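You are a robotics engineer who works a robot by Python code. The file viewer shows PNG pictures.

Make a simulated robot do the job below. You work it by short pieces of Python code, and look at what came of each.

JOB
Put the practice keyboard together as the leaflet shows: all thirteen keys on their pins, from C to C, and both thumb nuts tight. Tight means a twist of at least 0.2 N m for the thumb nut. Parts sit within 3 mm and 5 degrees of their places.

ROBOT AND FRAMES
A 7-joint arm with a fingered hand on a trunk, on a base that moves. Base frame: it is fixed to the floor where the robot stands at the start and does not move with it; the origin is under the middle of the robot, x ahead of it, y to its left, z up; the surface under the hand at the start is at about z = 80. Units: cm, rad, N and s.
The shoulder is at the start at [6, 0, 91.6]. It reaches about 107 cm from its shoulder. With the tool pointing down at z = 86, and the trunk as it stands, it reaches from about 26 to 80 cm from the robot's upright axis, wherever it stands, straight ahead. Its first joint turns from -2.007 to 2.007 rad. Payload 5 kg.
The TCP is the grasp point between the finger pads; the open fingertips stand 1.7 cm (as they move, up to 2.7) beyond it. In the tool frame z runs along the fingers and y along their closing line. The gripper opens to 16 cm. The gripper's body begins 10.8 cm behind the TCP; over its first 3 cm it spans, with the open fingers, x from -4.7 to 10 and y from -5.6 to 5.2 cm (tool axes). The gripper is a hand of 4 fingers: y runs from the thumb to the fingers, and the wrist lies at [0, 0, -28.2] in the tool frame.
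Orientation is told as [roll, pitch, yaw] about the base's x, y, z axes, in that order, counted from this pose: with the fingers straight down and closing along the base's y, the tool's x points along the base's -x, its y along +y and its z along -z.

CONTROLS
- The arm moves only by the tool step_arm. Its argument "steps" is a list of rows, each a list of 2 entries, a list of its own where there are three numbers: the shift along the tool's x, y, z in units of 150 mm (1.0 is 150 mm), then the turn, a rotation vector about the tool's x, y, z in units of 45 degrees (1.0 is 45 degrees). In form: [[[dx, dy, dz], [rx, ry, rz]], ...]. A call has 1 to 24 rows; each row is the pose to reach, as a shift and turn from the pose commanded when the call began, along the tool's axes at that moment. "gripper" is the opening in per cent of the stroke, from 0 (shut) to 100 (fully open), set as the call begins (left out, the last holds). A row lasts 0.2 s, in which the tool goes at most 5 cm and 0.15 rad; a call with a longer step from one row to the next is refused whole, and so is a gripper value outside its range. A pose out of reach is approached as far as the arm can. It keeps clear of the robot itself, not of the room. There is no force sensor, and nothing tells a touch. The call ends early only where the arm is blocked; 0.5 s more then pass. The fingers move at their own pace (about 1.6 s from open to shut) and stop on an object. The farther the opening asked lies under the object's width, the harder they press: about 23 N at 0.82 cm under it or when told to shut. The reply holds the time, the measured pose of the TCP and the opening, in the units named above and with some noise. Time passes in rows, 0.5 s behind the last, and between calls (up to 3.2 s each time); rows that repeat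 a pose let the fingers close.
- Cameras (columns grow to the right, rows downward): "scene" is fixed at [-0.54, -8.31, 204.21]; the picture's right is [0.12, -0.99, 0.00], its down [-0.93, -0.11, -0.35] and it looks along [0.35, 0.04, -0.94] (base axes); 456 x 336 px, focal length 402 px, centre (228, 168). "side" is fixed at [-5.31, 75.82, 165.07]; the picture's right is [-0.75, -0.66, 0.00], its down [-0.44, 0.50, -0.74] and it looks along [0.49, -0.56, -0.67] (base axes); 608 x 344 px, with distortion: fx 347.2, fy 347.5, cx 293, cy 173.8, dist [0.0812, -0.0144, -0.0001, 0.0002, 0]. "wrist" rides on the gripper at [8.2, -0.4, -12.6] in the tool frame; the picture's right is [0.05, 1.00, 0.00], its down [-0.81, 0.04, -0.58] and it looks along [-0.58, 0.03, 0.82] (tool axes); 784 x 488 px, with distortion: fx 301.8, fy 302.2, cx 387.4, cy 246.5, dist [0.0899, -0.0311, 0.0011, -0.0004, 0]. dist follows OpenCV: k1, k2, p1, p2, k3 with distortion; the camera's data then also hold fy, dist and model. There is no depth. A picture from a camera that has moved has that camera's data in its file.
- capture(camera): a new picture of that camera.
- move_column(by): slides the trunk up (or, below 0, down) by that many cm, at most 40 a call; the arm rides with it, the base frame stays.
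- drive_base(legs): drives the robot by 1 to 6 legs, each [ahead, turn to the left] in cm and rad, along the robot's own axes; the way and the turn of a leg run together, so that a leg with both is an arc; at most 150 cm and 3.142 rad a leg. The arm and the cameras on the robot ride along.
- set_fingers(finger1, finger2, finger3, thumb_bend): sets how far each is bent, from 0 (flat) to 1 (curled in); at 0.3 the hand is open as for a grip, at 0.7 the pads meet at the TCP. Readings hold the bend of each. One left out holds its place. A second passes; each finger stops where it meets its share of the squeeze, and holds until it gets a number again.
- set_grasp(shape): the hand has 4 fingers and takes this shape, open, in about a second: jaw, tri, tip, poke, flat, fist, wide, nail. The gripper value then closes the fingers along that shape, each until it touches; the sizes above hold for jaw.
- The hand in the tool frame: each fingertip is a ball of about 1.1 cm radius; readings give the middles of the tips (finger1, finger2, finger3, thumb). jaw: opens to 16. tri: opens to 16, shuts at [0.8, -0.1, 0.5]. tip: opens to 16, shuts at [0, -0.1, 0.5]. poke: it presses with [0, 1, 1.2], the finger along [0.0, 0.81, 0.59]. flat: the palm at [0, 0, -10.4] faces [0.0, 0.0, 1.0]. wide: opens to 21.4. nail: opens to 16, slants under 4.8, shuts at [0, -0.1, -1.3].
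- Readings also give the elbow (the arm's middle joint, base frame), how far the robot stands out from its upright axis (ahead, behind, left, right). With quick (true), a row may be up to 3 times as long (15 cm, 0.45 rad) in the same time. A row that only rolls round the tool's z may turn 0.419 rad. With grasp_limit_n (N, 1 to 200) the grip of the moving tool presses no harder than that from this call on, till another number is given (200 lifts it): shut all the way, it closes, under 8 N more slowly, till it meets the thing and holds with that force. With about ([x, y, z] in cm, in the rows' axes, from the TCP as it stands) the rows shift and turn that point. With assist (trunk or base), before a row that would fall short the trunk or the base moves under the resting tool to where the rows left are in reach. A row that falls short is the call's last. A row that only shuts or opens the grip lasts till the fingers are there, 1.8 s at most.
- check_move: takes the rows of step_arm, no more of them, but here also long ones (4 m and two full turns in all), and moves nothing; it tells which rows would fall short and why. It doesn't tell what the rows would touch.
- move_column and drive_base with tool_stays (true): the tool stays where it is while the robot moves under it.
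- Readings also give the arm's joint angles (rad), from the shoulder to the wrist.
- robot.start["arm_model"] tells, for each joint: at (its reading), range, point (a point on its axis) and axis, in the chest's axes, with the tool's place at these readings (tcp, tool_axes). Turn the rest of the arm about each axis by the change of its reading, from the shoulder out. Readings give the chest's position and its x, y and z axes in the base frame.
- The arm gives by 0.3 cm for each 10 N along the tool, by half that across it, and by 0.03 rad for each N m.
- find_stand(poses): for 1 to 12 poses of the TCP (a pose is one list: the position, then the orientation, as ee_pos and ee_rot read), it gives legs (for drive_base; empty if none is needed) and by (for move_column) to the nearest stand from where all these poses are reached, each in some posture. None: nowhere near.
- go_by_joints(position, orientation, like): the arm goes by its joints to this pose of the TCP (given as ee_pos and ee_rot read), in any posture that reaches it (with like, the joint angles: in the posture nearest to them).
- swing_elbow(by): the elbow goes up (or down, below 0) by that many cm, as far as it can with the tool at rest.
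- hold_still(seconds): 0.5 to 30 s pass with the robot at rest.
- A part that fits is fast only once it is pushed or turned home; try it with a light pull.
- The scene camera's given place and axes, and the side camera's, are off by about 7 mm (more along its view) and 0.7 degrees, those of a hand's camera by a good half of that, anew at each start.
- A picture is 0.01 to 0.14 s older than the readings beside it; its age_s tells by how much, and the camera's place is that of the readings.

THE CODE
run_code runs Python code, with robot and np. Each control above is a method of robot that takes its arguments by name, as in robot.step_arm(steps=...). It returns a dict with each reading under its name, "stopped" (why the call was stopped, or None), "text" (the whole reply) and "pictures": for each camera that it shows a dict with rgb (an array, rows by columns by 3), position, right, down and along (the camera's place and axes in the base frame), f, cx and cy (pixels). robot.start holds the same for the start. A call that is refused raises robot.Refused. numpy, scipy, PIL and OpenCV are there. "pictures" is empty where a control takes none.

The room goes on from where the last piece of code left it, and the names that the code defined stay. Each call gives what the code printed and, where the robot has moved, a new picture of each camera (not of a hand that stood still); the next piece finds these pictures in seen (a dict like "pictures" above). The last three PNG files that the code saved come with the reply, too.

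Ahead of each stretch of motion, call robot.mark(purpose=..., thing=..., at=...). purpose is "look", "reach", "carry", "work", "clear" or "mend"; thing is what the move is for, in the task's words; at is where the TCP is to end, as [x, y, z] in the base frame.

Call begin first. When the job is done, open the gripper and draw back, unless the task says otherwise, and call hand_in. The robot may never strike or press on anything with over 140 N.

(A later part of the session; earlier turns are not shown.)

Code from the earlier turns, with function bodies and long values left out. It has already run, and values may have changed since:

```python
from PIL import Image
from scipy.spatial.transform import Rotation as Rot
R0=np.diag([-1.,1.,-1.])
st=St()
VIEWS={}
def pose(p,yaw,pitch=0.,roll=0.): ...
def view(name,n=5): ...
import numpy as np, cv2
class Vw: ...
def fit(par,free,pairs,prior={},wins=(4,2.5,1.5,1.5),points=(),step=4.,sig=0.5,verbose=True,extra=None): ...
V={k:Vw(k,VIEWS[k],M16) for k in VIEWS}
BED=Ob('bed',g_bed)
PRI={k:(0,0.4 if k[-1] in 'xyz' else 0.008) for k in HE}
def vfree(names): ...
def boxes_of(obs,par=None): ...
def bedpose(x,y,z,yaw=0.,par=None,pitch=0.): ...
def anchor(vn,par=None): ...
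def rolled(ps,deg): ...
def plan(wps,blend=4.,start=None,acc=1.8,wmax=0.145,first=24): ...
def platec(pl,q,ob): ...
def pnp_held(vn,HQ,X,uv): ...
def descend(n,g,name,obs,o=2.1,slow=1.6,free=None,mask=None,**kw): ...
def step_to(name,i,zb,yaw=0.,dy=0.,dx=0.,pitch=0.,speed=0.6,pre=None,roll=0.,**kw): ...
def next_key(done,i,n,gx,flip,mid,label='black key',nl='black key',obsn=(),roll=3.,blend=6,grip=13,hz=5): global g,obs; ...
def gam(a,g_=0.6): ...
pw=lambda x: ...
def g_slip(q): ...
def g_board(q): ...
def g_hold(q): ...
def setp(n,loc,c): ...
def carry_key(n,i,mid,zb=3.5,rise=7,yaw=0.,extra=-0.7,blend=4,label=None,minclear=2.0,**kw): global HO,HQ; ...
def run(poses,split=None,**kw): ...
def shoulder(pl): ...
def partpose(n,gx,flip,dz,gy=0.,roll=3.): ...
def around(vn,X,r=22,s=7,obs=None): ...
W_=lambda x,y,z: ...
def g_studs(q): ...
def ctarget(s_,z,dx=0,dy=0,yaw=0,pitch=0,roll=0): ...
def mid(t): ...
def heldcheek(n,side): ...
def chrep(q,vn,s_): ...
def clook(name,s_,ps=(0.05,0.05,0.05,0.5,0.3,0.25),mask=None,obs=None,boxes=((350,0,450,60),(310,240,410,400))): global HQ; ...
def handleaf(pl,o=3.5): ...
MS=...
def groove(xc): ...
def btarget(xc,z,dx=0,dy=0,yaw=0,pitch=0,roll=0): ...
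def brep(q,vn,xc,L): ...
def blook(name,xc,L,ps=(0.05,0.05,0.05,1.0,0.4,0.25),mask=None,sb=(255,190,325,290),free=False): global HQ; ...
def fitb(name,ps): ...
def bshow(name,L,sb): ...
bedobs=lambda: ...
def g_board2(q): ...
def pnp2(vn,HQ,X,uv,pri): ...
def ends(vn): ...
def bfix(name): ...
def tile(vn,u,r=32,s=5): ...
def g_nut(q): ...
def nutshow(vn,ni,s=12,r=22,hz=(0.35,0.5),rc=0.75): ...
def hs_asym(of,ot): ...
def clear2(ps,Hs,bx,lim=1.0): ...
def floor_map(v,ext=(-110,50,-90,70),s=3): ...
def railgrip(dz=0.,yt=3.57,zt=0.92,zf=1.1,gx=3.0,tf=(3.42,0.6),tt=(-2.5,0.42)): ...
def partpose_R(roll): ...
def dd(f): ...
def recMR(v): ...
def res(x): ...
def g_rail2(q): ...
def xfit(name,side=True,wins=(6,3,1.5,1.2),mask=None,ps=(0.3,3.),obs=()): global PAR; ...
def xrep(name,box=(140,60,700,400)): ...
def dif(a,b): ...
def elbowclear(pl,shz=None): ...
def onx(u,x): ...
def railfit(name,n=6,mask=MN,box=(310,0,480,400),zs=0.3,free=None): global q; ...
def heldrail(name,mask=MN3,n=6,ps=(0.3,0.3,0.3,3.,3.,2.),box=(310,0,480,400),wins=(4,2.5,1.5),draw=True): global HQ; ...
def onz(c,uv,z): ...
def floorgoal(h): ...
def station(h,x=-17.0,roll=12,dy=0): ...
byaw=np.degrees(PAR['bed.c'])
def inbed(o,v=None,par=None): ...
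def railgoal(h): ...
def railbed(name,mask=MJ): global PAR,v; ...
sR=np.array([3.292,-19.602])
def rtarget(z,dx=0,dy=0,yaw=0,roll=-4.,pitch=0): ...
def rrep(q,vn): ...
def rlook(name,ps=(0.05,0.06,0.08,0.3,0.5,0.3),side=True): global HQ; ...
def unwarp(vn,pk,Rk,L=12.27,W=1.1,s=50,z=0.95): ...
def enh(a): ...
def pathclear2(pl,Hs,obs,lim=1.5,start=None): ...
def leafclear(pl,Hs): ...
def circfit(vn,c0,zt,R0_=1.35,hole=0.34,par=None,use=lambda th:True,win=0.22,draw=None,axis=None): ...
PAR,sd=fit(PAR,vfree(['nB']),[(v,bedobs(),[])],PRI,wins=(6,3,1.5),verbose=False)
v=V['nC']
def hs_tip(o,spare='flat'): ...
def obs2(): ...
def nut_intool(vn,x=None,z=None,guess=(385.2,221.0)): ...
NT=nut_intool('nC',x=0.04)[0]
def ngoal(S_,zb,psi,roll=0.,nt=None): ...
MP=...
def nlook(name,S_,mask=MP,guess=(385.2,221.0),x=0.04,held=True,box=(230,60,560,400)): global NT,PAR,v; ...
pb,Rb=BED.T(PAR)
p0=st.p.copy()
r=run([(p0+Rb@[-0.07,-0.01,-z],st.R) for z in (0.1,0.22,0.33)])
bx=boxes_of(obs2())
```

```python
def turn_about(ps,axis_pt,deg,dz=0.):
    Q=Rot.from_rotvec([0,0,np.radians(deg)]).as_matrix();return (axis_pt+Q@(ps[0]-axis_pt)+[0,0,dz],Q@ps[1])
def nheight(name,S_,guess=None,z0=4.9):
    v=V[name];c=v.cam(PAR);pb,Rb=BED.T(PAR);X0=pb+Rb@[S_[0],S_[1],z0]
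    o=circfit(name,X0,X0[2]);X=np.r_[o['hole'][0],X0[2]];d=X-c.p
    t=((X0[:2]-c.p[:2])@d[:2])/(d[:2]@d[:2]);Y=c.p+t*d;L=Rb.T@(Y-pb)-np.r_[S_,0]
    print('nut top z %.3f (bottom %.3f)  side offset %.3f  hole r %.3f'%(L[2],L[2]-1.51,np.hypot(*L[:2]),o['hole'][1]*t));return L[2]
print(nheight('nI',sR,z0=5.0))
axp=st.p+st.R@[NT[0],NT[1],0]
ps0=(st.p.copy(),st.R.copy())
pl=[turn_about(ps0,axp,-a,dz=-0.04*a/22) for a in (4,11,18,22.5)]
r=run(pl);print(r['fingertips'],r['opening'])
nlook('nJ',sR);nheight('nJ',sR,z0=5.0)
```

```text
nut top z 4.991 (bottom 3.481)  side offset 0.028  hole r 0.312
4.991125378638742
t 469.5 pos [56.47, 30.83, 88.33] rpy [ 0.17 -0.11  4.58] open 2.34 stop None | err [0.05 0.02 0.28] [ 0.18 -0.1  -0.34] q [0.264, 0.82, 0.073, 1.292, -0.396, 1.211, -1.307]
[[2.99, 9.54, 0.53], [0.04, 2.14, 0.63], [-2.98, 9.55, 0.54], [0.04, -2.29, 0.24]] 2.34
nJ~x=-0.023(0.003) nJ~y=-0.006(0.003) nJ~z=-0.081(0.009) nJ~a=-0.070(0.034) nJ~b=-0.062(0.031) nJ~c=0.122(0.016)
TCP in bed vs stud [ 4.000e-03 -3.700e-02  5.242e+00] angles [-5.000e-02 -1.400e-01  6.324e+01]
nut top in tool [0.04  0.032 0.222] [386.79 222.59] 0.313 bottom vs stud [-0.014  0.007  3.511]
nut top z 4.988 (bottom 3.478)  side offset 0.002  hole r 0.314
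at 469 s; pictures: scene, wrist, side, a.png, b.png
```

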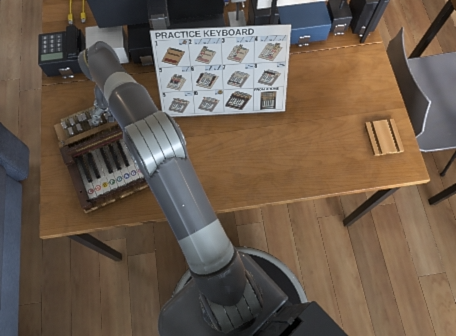

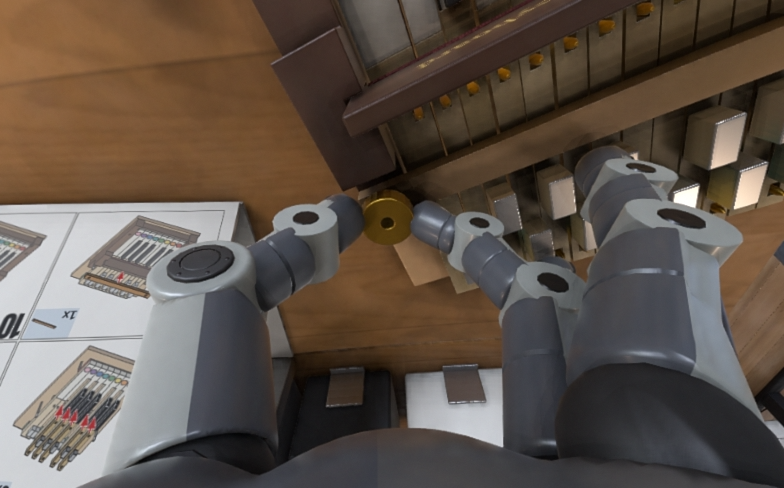

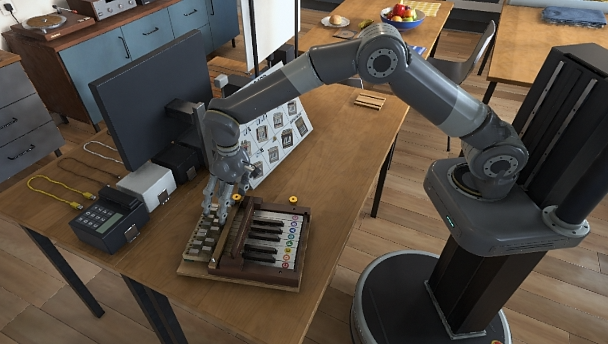

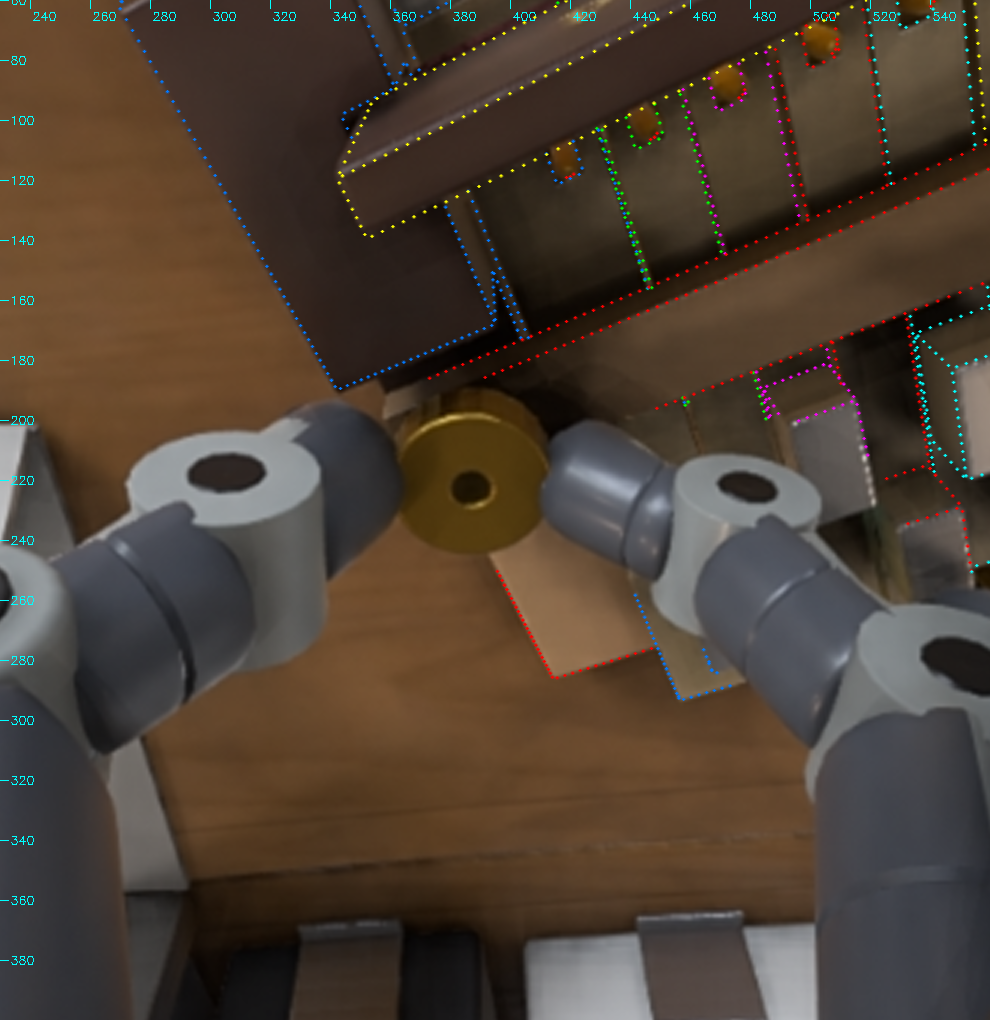

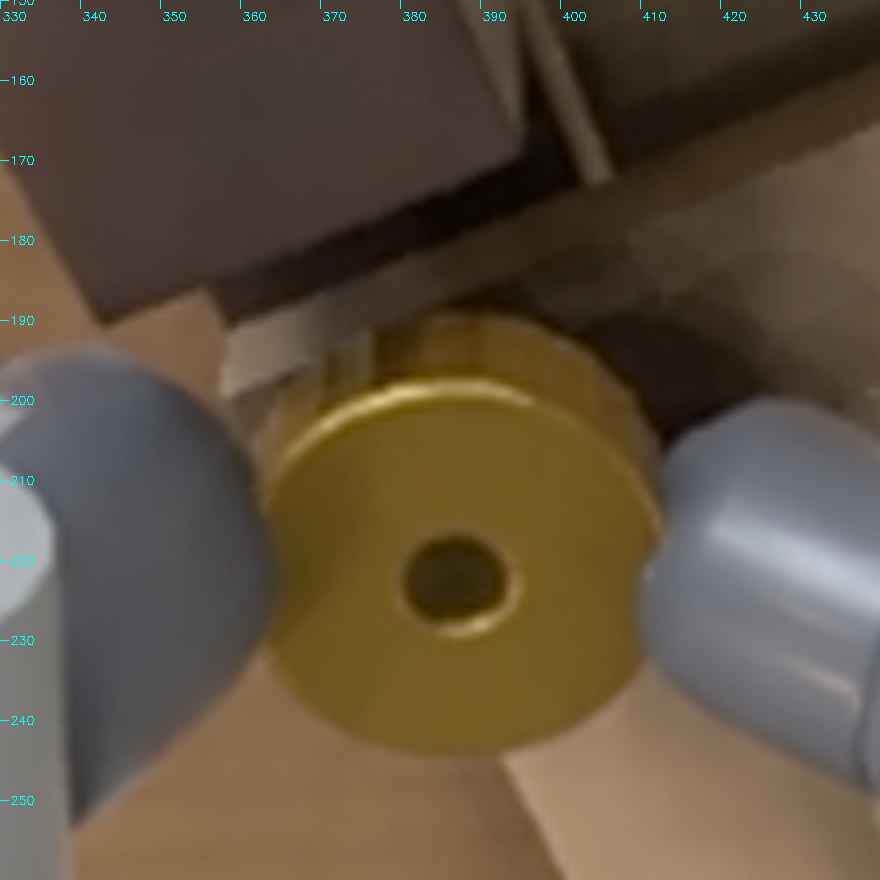

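```python
def nutpose(S_,zt,psi,roll=4.,dx=0,dy=0):
    """TCP at bed height zt, the middle between the pads on the stud's axis (+dx,dy)"""
    p=bedpose(S_[0]+dx,S_[1]+dy,zt-0.5)[0];R=rolled(pose(p,psi+byaw-90),roll)[1];return (p-R@[0,0,0.5],R)
g0=(st.p+[0,0,0.22],st.R)
r=run([g0,g0],gripper=20,grasp_limit_n=200);print(r['fingertips'],r['opening'],r['bend'])
g=nutpose(sR,5.08,83)
pl=plan([(*g,0.5)],blend=0)
r=run(pl);print(r['fingertips'],r['opening'],r['bend'])
MQ=[[(90,488),(128,295),(135,250),(250,228),(255,198),(320,186),(358,200),(358,235),(335,262),(335,290),(272,320),(280,488)],[(495,488),(500,310),(460,262),(414,240),(414,198),(470,195),(525,208),(555,255),(640,235),(660,160),(784,150),(784,488)],MS[2],[(356,180),(418,180),(418,252),(356,252)]]
nlook('nK',sR,mask=MQ,held=False);nheight('nK',sR,z0=5.0)
```

```text
t 470.4 pos [56.44, 31.0, 88.34] rpy [ 0.   -0.11  4.76] open 3.0 stop None | err [0.02 0.19 0.07] [ 0.01 -0.11 -0.17] q [0.264, 0.822, 0.073, 1.288, -0.398, 1.216, -1.312]
[[2.99, 9.54, 0.53], [-0.02, 2.43, 0.58], [-3.02, 9.59, 0.36], [0.03, -2.7, 0.37]] 3.0 [0.26, 0.63, 0.26, 0.62]
t 471.8 pos [56.57, 30.83, 88.03] rpy [ 3.67 -0.23 24.47] open 3.26 stop None | err [ 0.12 -0.04 -0.02] [-0.21 -0.35  0.04] q [0.36, 0.82, 0.183, 1.309, -0.405, 1.182, -1.655]
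[[2.95, 12.19, -1.27], [-0.05, 2.67, 0.56], [-3.03, 12.37, -1.43], [-0.01, -2.92, 0.44]] 3.26 [0.03, 0.62, 0.01, 0.62]
nK~x=-0.054(0.004) nK~y=0.067(0.005) nK~z=-0.057(0.009) nK~a=0.097(0.039) nK~b=-0.062(0.028) nK~c=-0.166(0.019)
TCP in bed vs stud [ 0.044 -0.018  5.115] angles [ 3.82 -0.29 82.86]
nut top z 4.976 (bottom 3.466)  side offset 0.000  hole r 0.311
at 472 s; pictures: scene, wrist, side, a.png, b.png
```

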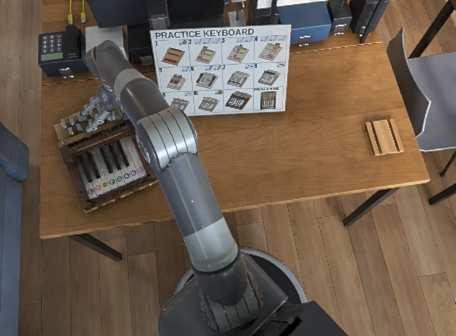

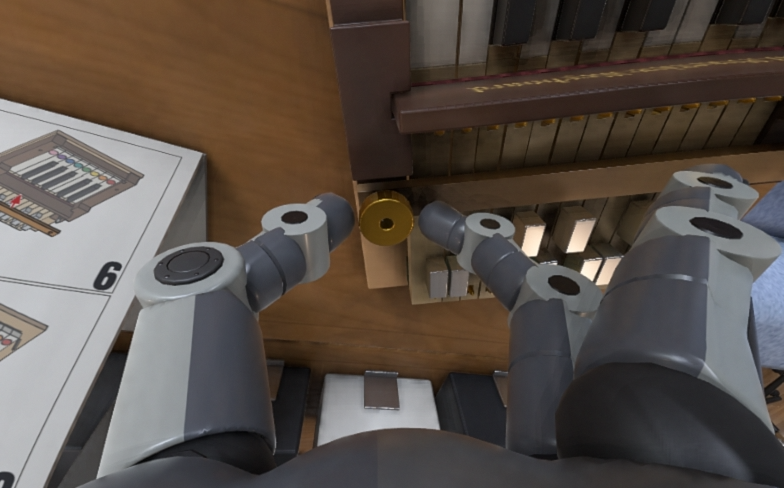

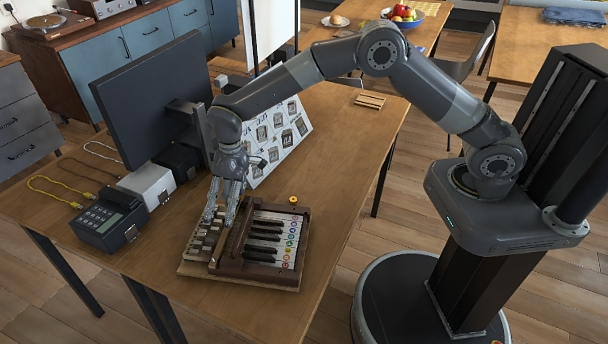

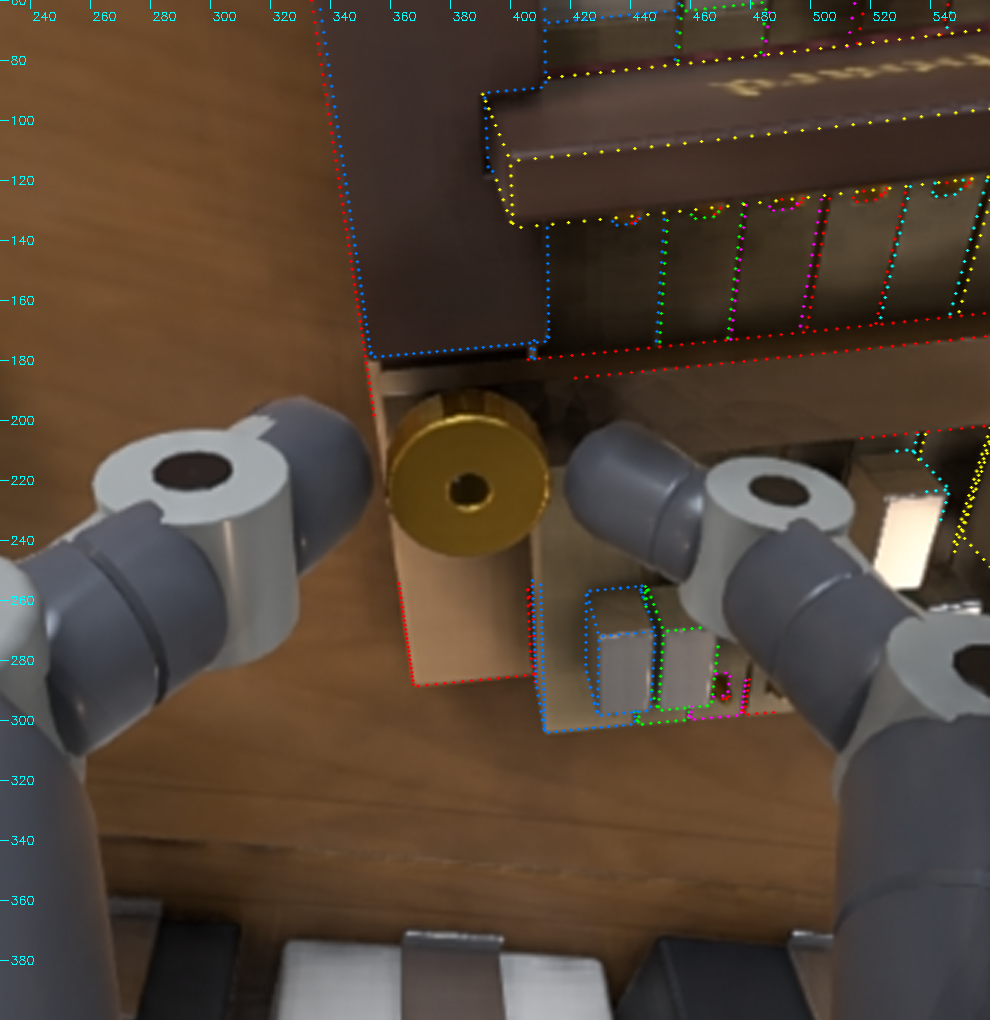

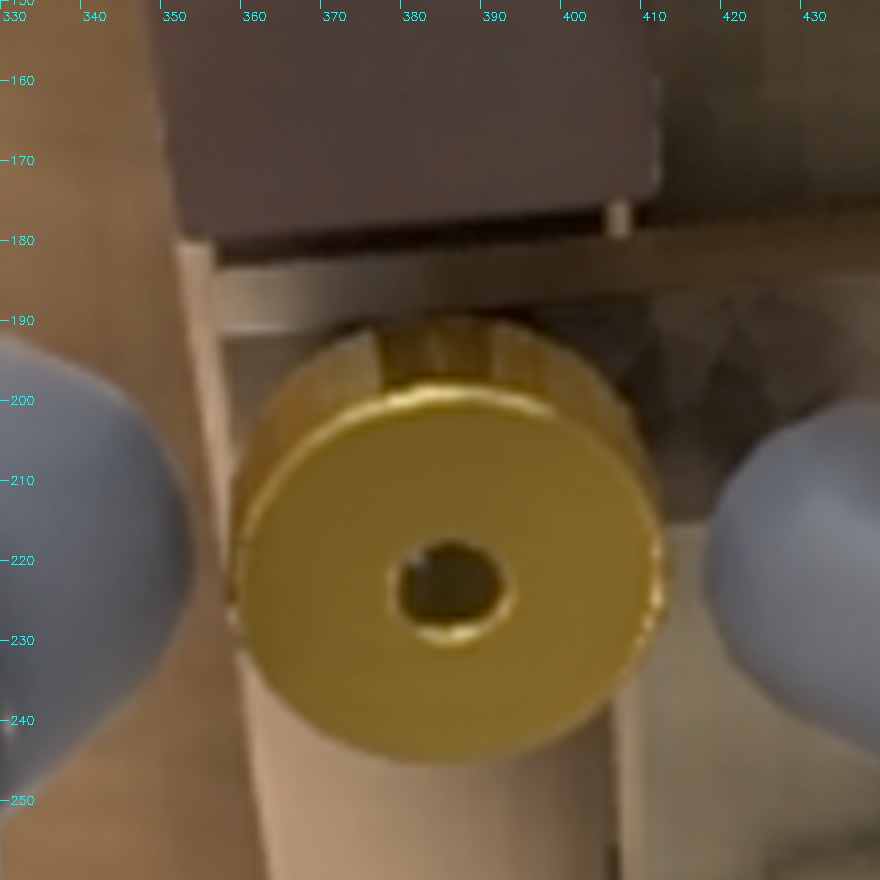

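```python
anchor('nK')
FB=np.array([0,2.67,0.6]);TB=np.array([0,-2.91,0.42])
def ballpose(S_,B,rad,phi,zt,R):
    pb,Rb=BED.T(PAR);X=pb+Rb@[S_[0]+rad*np.cos(np.radians(phi)),S_[1]+rad*np.sin(np.radians(phi)),0];p=X-R@B;p[2]=pb[2]+zt;return (p,R)
def rollcycle(S_,zt,R,farc,tarc,d=0.15,n=6,dz=0.05):
    F=[ballpose(S_,FB,1.33+1.1-d,a,zt+dz*(0.5-k/(n-1)),R) for k,a in enumerate(np.linspace(*farc,n))]
    T=[ballpose(S_,TB,1.33+1.3-d,a,zt+dz*(0.5-k/(n-1)),R) for k,a in enumerate(np.linspace(*tarc,n))]
    return F+[((F[-1][0]+T[0][0])/2,R)]+T+[((T[-1][0]+F[0][0])/2,R)]
cyc=rollcycle(sR,5.08,st.R,(113,45),(318,248))
pb,Rb=BED.T(PAR);print(np.round([Rb.T@(p-pb)-np.r_[sR,0] for p,R in cyc],2).tolist())
print(pathclear2([cyc[-1]]+cyc,hs_tip(3.2,'flat'),obs2(),0.6),leafclear(cyc,hs_tip(3.2,'flat')))
r=run([((st.p+cyc[-1][0])/2,st.R),cyc[-1]]+cyc);print(r['fingertips'],r['opening'],r['bend'])
MQ[3]=[(345,150),(430,150),(430,285),(345,285)]
nlook('nL',sR,mask=MQ,held=False);nheight('nL',sR,z0=4.95)
```

```text
anchor shift [0.032 0.039 0.036] rot [-0.05 -0.34 -0.14]
[[-1.23, -0.58, 5.11], [-0.71, -0.43, 5.09], [-0.17, -0.41, 5.08], [0.36, -0.51, 5.08], [0.85, -0.74, 5.06], [1.27, -1.07, 5.06], [1.74, 0.06, 5.08], [2.2, 1.19, 5.11], [1.74, 0.8, 5.09], [1.2, 0.52, 5.08], [0.61, 0.39, 5.08], [0.01, 0.4, 5.06], [-0.57, 0.55, 5.06], [-0.9, -0.01, 5.08]]
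{'xr': (0.36, 'T', 9), 'scR': (0.38, 'T', 13)} 5.4
t 475.5 pos [55.74, 30.52, 88.02] rpy [ 4.01 -0.23 24.47] open 3.16 stop None | err [ 0.06  0.1  -0.03] [0.15 0.13 0.18] q [0.365, 0.796, 0.187, 1.356, -0.396, 1.152, -1.642]
[[3.0, 12.33, -1.24], [-0.05, 2.67, 0.56], [-3.03, 12.37, -1.43], [-0.01, -2.83, 0.39]] 3.16 [0.02, 0.62, 0.01, 0.62]
nL~x=-0.039(0.006) nL~y=-0.046(0.007) nL~z=0.033(0.011) nL~a=-0.149(0.051) nL~b=0.005(0.032) nL~c=-0.114(0.028)
TCP in bed vs stud [-0.879 -0.03   5.124] angles [ 3.75 -0.16 82.87]
nut top z 5.043 (bottom 3.533)  side offset 0.002  hole r 0.306
at 475 s; pictures: scene, wrist, side, a.png, b.png
```

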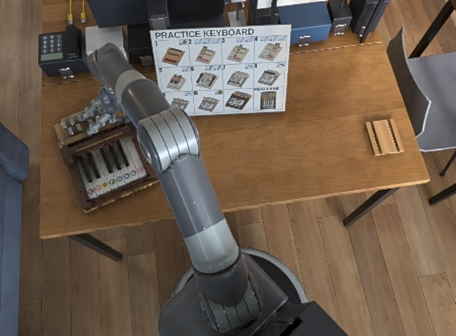

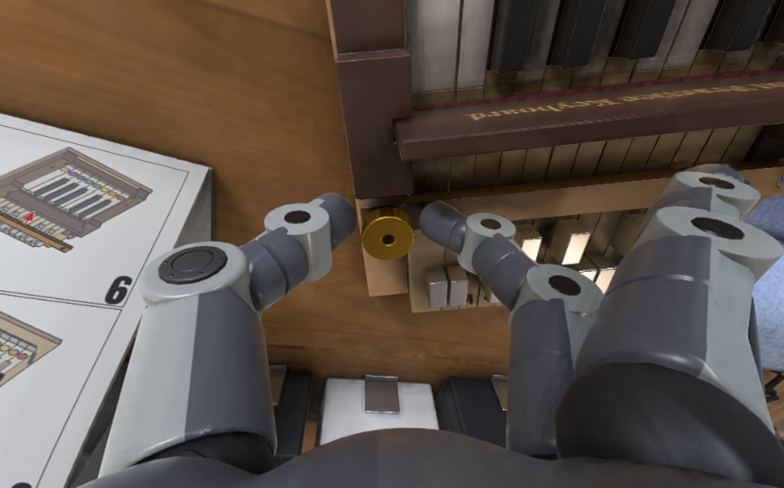

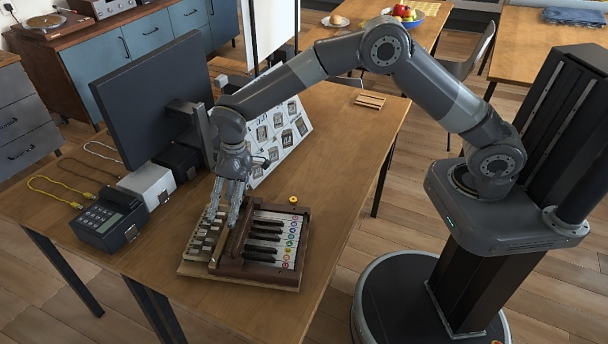

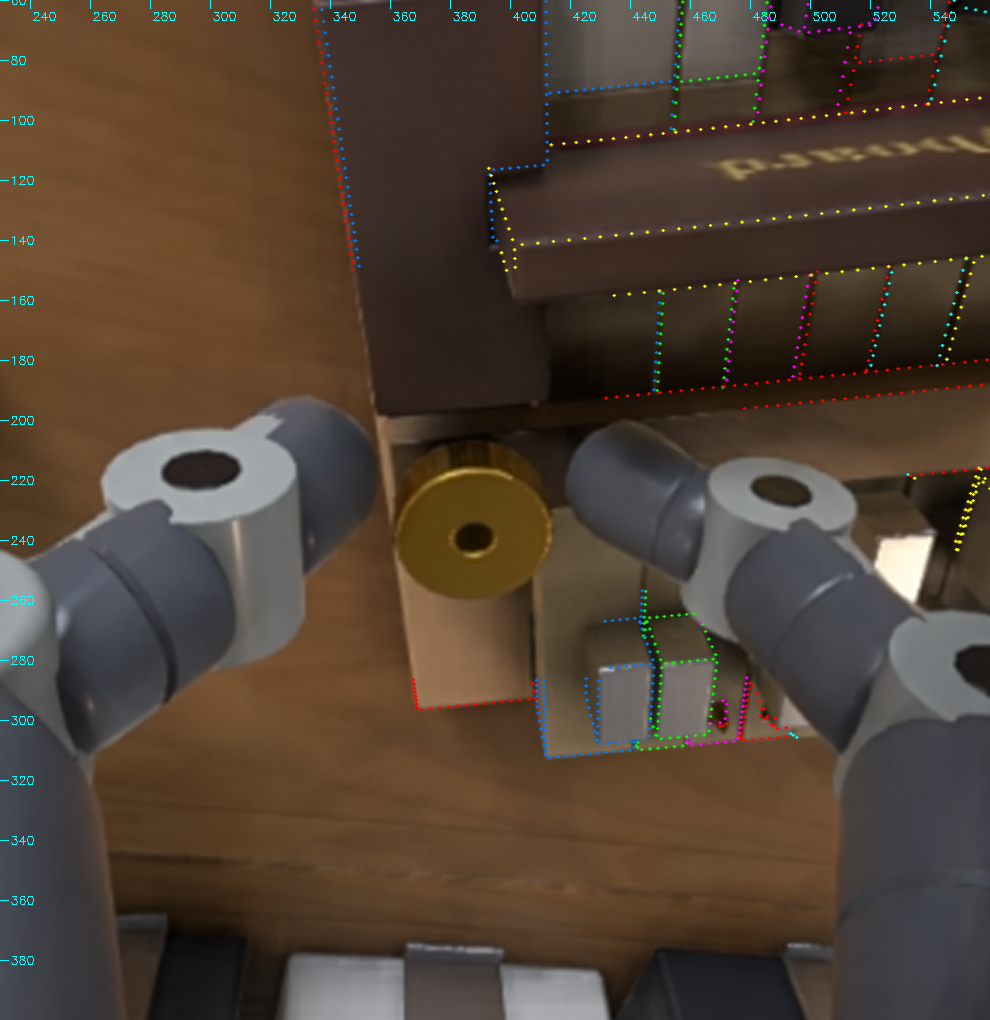

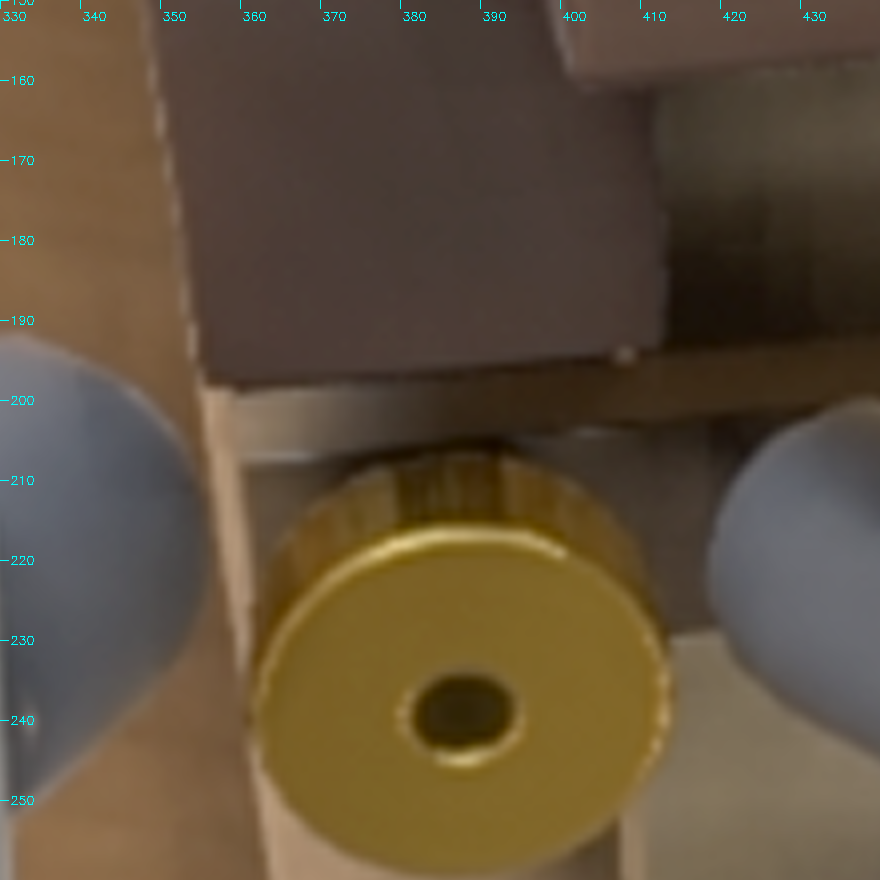

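```python
def nutmask(name,S_,base,zt=4.9):
    v=Vw(name,VIEWS[name],base);c=v.cam(PAR);pb,Rb=BED.T(PAR);th=np.linspace(0,2*np.pi,24,endpoint=False)
    P=np.vstack([np.c_[S_[0]+1.5*np.cos(th),S_[1]+1.5*np.sin(th),z+0*th] for z in (zt+0.15,zt-1.25)])
    h=cv2.convexHull(c.proj(P@Rb.T+pb).astype(np.int32));cv2.fillPoly(v.mask,[h],1);return v
def nrefit(name,S_,base,zt=4.9):
    global PAR,v
    V[name]=v=nutmask(name,S_,base,zt)
    PAR,sd=fit(PAR,vfree([name]),[(v,obs2(),[])],PRI,wins=(4,2,1.5,1.2),step=2.0,verbose=False)
    ph,Rh=v.hand(PAR);pb,Rb=BED.T(PAR)
    print(name,'TCP vs stud',(Rb.T@(ph-pb)-np.r_[S_,0]).round(3),'angles',np.degrees(Rot.from_matrix(Rb.T@Rh@R0).as_euler('xyz')).round(2)+[0,0,90],end='  ')
    return nheight(name,S_,z0=zt)
for n in ('nI','nJ'): nrefit(n,sR,MP[:3],5.0)
for n in ('nK','nL'): nrefit(n,sR,MQ[:3],5.0)
def rect(name,S_,z,s=100,W=2.6):
    v=V[name];c=v.cam(PAR);pb,Rb=BED.T(PAR);g=np.arange(-W,W,1/s);Y,X=np.meshgrid(g,g)
    uv=c.proj(np.c_[S_[0]+X.ravel(),S_[1]+Y.ravel(),np.full(X.size,z)]@Rb.T+pb).reshape(*X.shape,2).astype(np.float32)
    im=cv2.remap((255*(VIEWS[name]['rgb']/255.)**0.7).astype(np.uint8),uv[...,0],uv[...,1],cv2.INTER_CUBIC)
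    for r_ in (0.32,1.33):
        for a in np.linspace(0,2*np.pi,int(30*r_+6),endpoint=False): cv2.circle(im,(int((W+r_*np.cos(a))*s),int((W+r_*np.sin(a))*s)),1,(255,0,0),-1)
    return im
Image.fromarray(np.hstack([rect(n,sR,4.98) for n in ('nI','nK','nL')])).save('a.png')
Image.fromarray(cv2.resize(np.rot90(VIEWS['nJ']['rgb'][190:488,0:260],2),None,fx=3,fy=3,interpolation=cv2.INTER_CUBIC)).save('b.png')
```

```text
nI TCP vs stud [ 3.20e-02 -4.00e-03  5.31e+00] angles [-0.21 -0.1  85.69]  nut top z 4.992 (bottom 3.482)  side offset 0.026  hole r 0.312
nJ TCP vs stud [ 5.000e-03 -3.300e-02  5.242e+00] angles [-0.09 -0.14 63.22]  nut top z 4.985 (bottom 3.475)  side offset 0.006  hole r 0.314
nK TCP vs stud [ 0.044 -0.02   5.118] angles [ 3.82 -0.28 82.86]  nut top z 4.979 (bottom 3.469)  side offset 0.003  hole r 0.311
nL TCP vs stud [-0.879 -0.02   5.113] angles [ 3.75 -0.18 82.85]  nut top z 5.033 (bottom 3.523)  side offset 0.013  hole r 0.305
at 475 s; pictures: a.png, b.png
```

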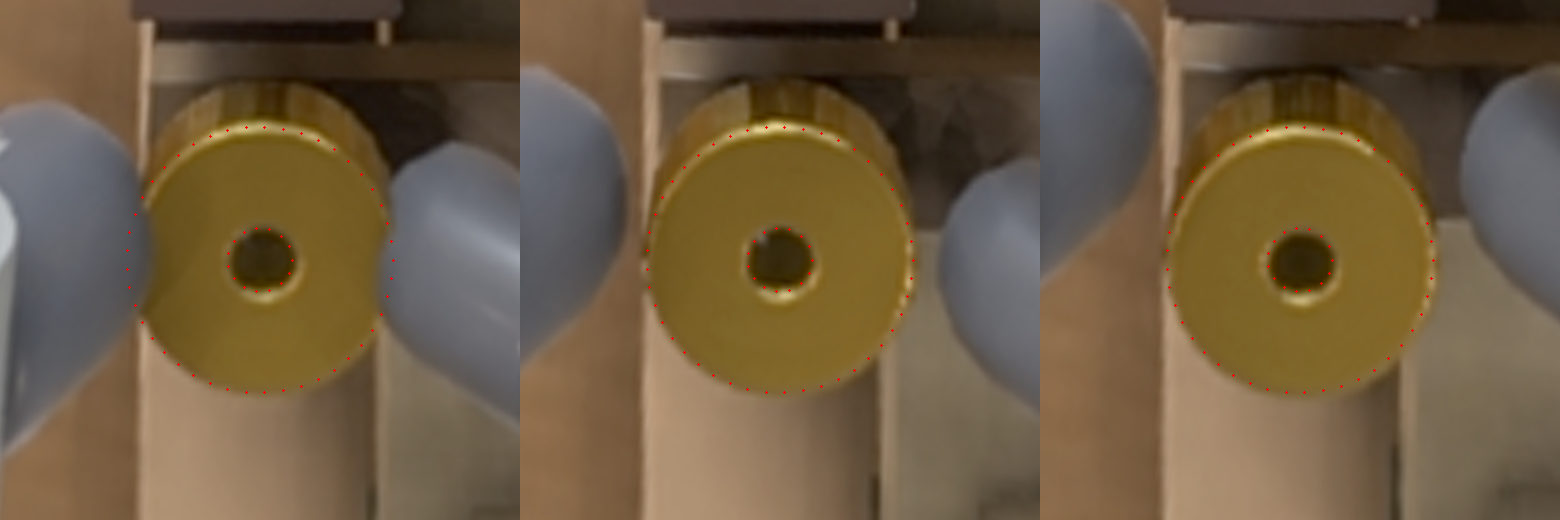

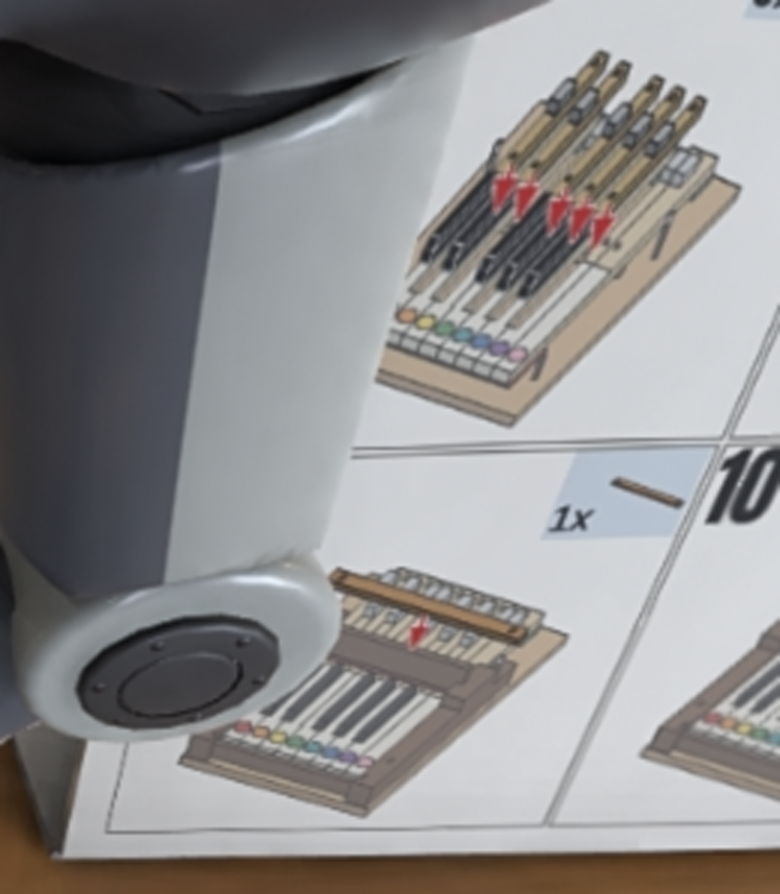

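```python
def band(name,S_,zt):
    v=V[name];c=v.cam(PAR);pb,Rb=BED.T(PAR)
    X0=pb+Rb@[S_[0],S_[1],zt];o=circfit(name,X0,X0[2]);cc=Rb.T@(np.r_[o['hole'][0],X0[2]]-pb)
    th=np.radians(np.linspace(260,100,960));zs=np.linspace(zt-1.3,zt+0.1,110);T,Z=np.meshgrid(th,zs)
    uv=c.proj(np.c_[cc[0]+1.33*np.cos(T.ravel()),cc[1]+1.33*np.sin(T.ravel()),Z.ravel()]@Rb.T+pb).reshape(*T.shape,2).astype(np.float32)
    im=cv2.remap(np.clip(255*(VIEWS[name]['rgb']/170.)**0.7,0,255).astype(np.uint8),uv[...,0],uv[...,1],cv2.INTER_CUBIC)
    for a in range(110,260,10): x=int((260-a)*6);cv2.line(im,(x,0),(x,8),(0,255,255),1)
    cv2.putText(im,name,(4,100),0,0.5,(0,255,255),1);return im
Image.fromarray(np.vstack([band(n,sR,z) for n,z in (('nG',5.61),('nH',5.19),('nI',4.99),('nJ',4.99),('nK',4.98),('nL',4.98))])).save('a.png')
```

```text
at 475 s; pictures: a.png
```

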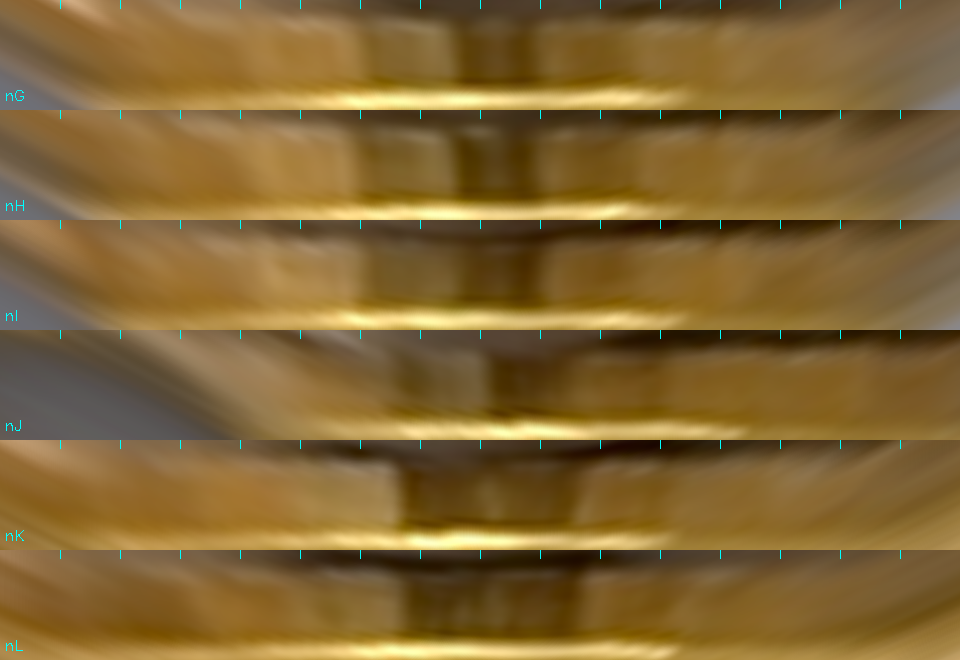

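```python
TB=np.array([0,-2.86,0.42])
def rollcycle(S_,zt,R,farc,tarc,a=2.02,b=2.27,n=6,dz=0.05):
    F=[ballpose(S_,FB,a,ph,zt+dz*(0.5-k/(n-1)),R) for k,ph in enumerate(np.linspace(*farc,n))]
    T=[ballpose(S_,TB,b,ph,zt+dz*(0.5-k/(n-1)),R) for k,ph in enumerate(np.linspace(*tarc,n))]
    return F+[((F[-1][0]+T[0][0])/2,R)]+T+[((T[-1][0]+F[0][0])/2,R)]
cyc=rollcycle(sR,5.06,st.R,(113,45),(318,250))
print(pathclear2([cyc[-1]]+cyc,hs_tip(3.2,'flat'),obs2(),0.6))
r=run(cyc);print(r['fingertips'],r['opening'],r['bend'])
view('nM',8);nrefit('nM',sR,MQ[:3],4.95)
Image.fromarray(np.vstack([band(n,sR,z) for n,z in (('nK',4.98),('nL',4.98),('nM',4.95))])).save('a.png')
Image.fromarray(np.hstack([rect(n,sR,4.98) for n in ('nK','nL','nM')])).save('b.png')
```

```text
{'xr': (0.27, 'T', 9), 'scR': (0.44, 'T', 13)}
t 478.8 pos [55.7, 30.49, 88.13] rpy [ 4.01 -0.23 24.47] open 3.12 stop None | err [-0.11  0.06  0.1 ] [0.15 0.13 0.18] q [0.365, 0.798, 0.188, 1.354, -0.396, 1.154, -1.642]
[[3.0, 12.33, -1.24], [0.0, 2.62, 0.71], [-3.03, 12.37, -1.43], [-0.03, -2.73, 0.42]] 3.12 [0.02, 0.62, 0.01, 0.62]
nM TCP vs stud [-0.834  0.031  5.136] angles [ 3.8  -0.11 82.96]  nut top z 5.049 (bottom 3.539)  side offset 0.007  hole r 0.305
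at 479 s; pictures: scene, wrist, side, a.png, b.png
```

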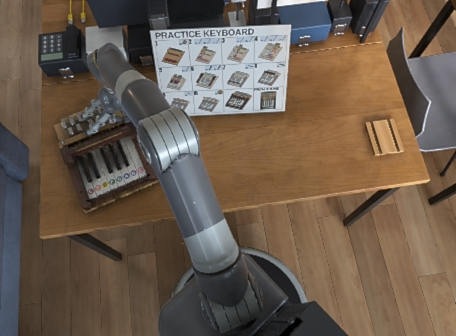

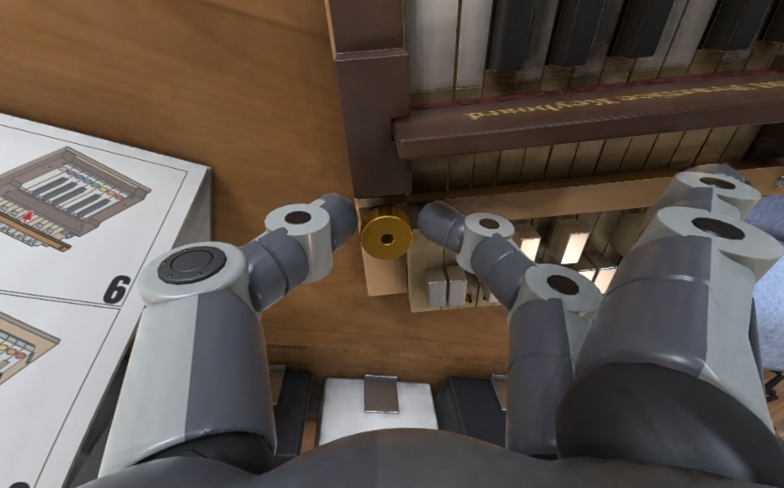

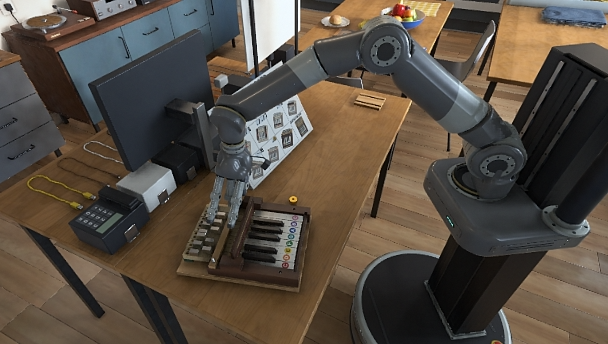

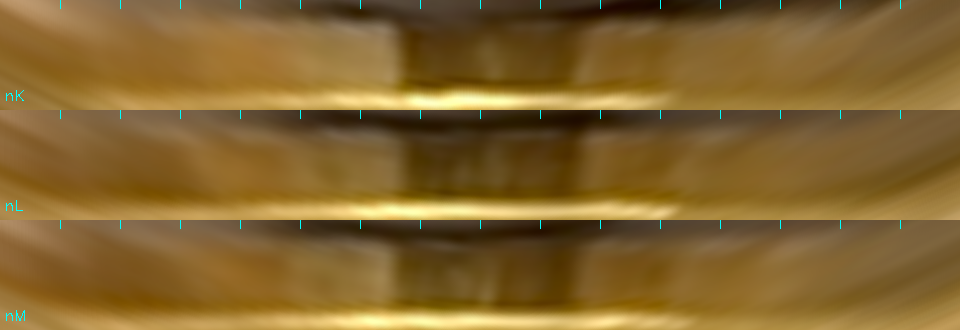

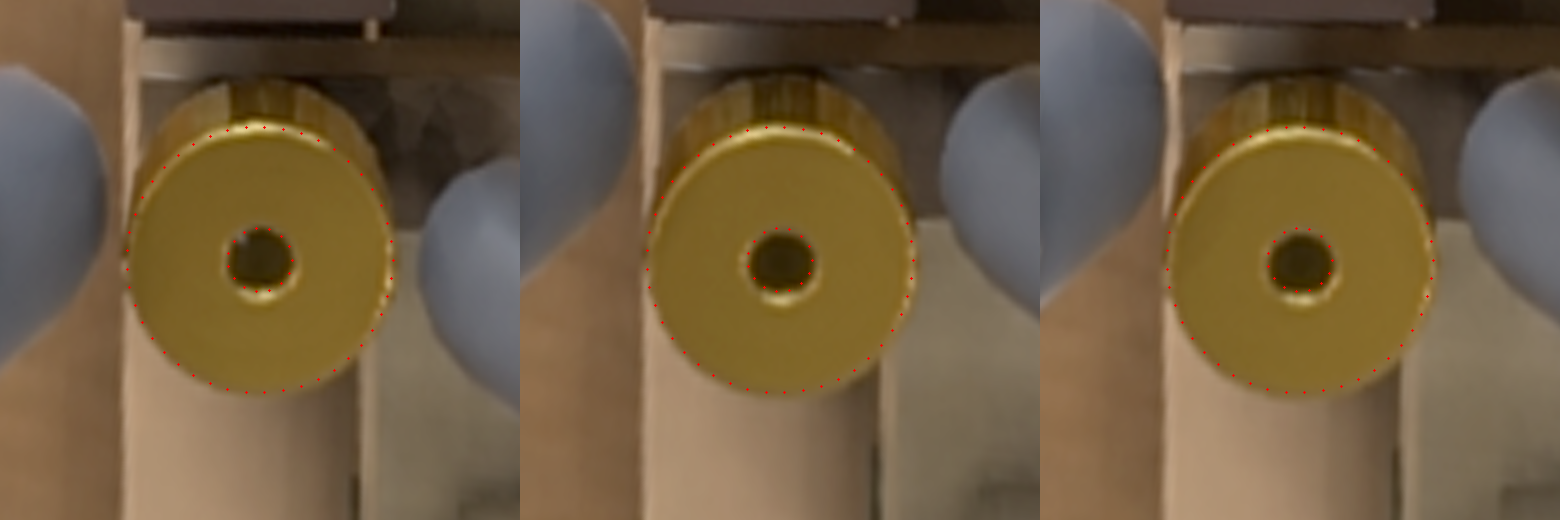

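```python
anchor('nM')
g=nutpose(sR,5.1,89)
r=run(plan([(*g,0.5)],blend=0))
r=run([g]*2,gripper=12,grasp_limit_n=8);print(r['fingertips'],r['opening'],r['bend'])
view('nN',8);nrefit('nN',sR,MP[:3],4.98)
pb,Rb=BED.T(PAR);axR=pb+Rb@[sR[0],sR[1],5]
pl=[turn_about(g,axR,-a,dz=-z) for a,z in ((1,0.12),(7,0.15),(14,0.15),(21,0.15),(26,0.15))]
r=run(pl);print(r['fingertips'],r['opening'],r['bend'])
view('nO',8);nrefit('nO',sR,MP[:3],4.98)
r=run([(st.p+[0,0,z],st.R) for z in (0.2,0.4)]);print(r['fingertips'],r['opening'],r['bend'])
view('nP',8);nrefit('nP',sR,MP[:3],4.98)
Image.fromarray(np.vstack([band(n,sR,4.98) for n in ('nM','nN','nO','nP')])).save('a.png')
Image.fromarray(np.hstack([rect(n,sR,4.98) for n in ('nN','nO','nP')])).save('b.png')
```

```text
anchor shift [-0.104  0.063  0.076] rot [-0.09  0.15  0.1 ]
t 479.8 pos [56.5, 30.77, 88.01] rpy [ 3.84  0.11 30.42] open 3.13 stop None | err [ 0.04 -0.1  -0.06] [-0.2   0.02 -0.  ] q [0.377, 0.829, 0.208, 1.3, -0.428, 1.199, -1.754]
t 481.1 pos [56.47, 30.91, 88.02] rpy [ 3.84  0.   30.42] open 2.42 stop None | err [ 0.01  0.04 -0.05] [-0.14 -0.08 -0.  ] q [0.375, 0.829, 0.208, 1.3, -0.428, 1.197, -1.754]
[[3.03, 10.85, -0.16], [-0.05, 2.2, 0.63], [-3.01, 10.85, -0.18], [-0.04, -2.38, 0.21]] 2.42 [0.16, 0.64, 0.14, 0.64]
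nN TCP vs stud [ 0.007 -0.046  4.982] angles [ 3.65 -0.1  88.54]  nut top z 4.990 (bottom 3.480)  side offset 0.051  hole r 0.312
t 482.6 pos [56.47, 30.89, 87.95] rpy [ 3.9  -0.06  4.41] open 2.41 stop None | err [0.03 0.02 0.03] [-0.1  -0.07 -0.02] q [0.314, 0.805, 0.11, 1.337, -0.333, 1.136, -1.325]
[[2.97, 10.32, 0.25], [-0.05, 2.2, 0.63], [-2.95, 9.53, 0.39], [-0.01, -2.39, 0.41]] 2.41 [0.18, 0.65, 0.26, 0.64]
nO TCP vs stud [ 0.01  -0.093  4.911] angles [ 3.91 -0.1  62.72]  nut top z 4.977 (bottom 3.467)  side offset 0.011  hole r 0.313
t 483.4 pos [56.44, 30.97, 88.11] rpy [3.84 0.29 4.58] open 2.39 stop None | err [-0.    0.1  -0.21] [-0.18  0.27  0.16] q [0.314, 0.801, 0.112, 1.337, -0.335, 1.141, -1.328]
[[2.97, 10.32, 0.25], [-0.05, 2.2, 0.63], [-3.05, 9.56, 0.48], [-0.01, -2.39, 0.41]] 2.39 [0.18, 0.65, 0.27, 0.64]
nP TCP vs stud [ 0.006 -0.066  5.069] angles [3.780e+00 1.000e-02 6.291e+01]  nut top z 4.984 (bottom 3.474)  side offset 0.013  hole r 0.314
at 483 s; pictures: scene, wrist, side, a.png, b.png
```

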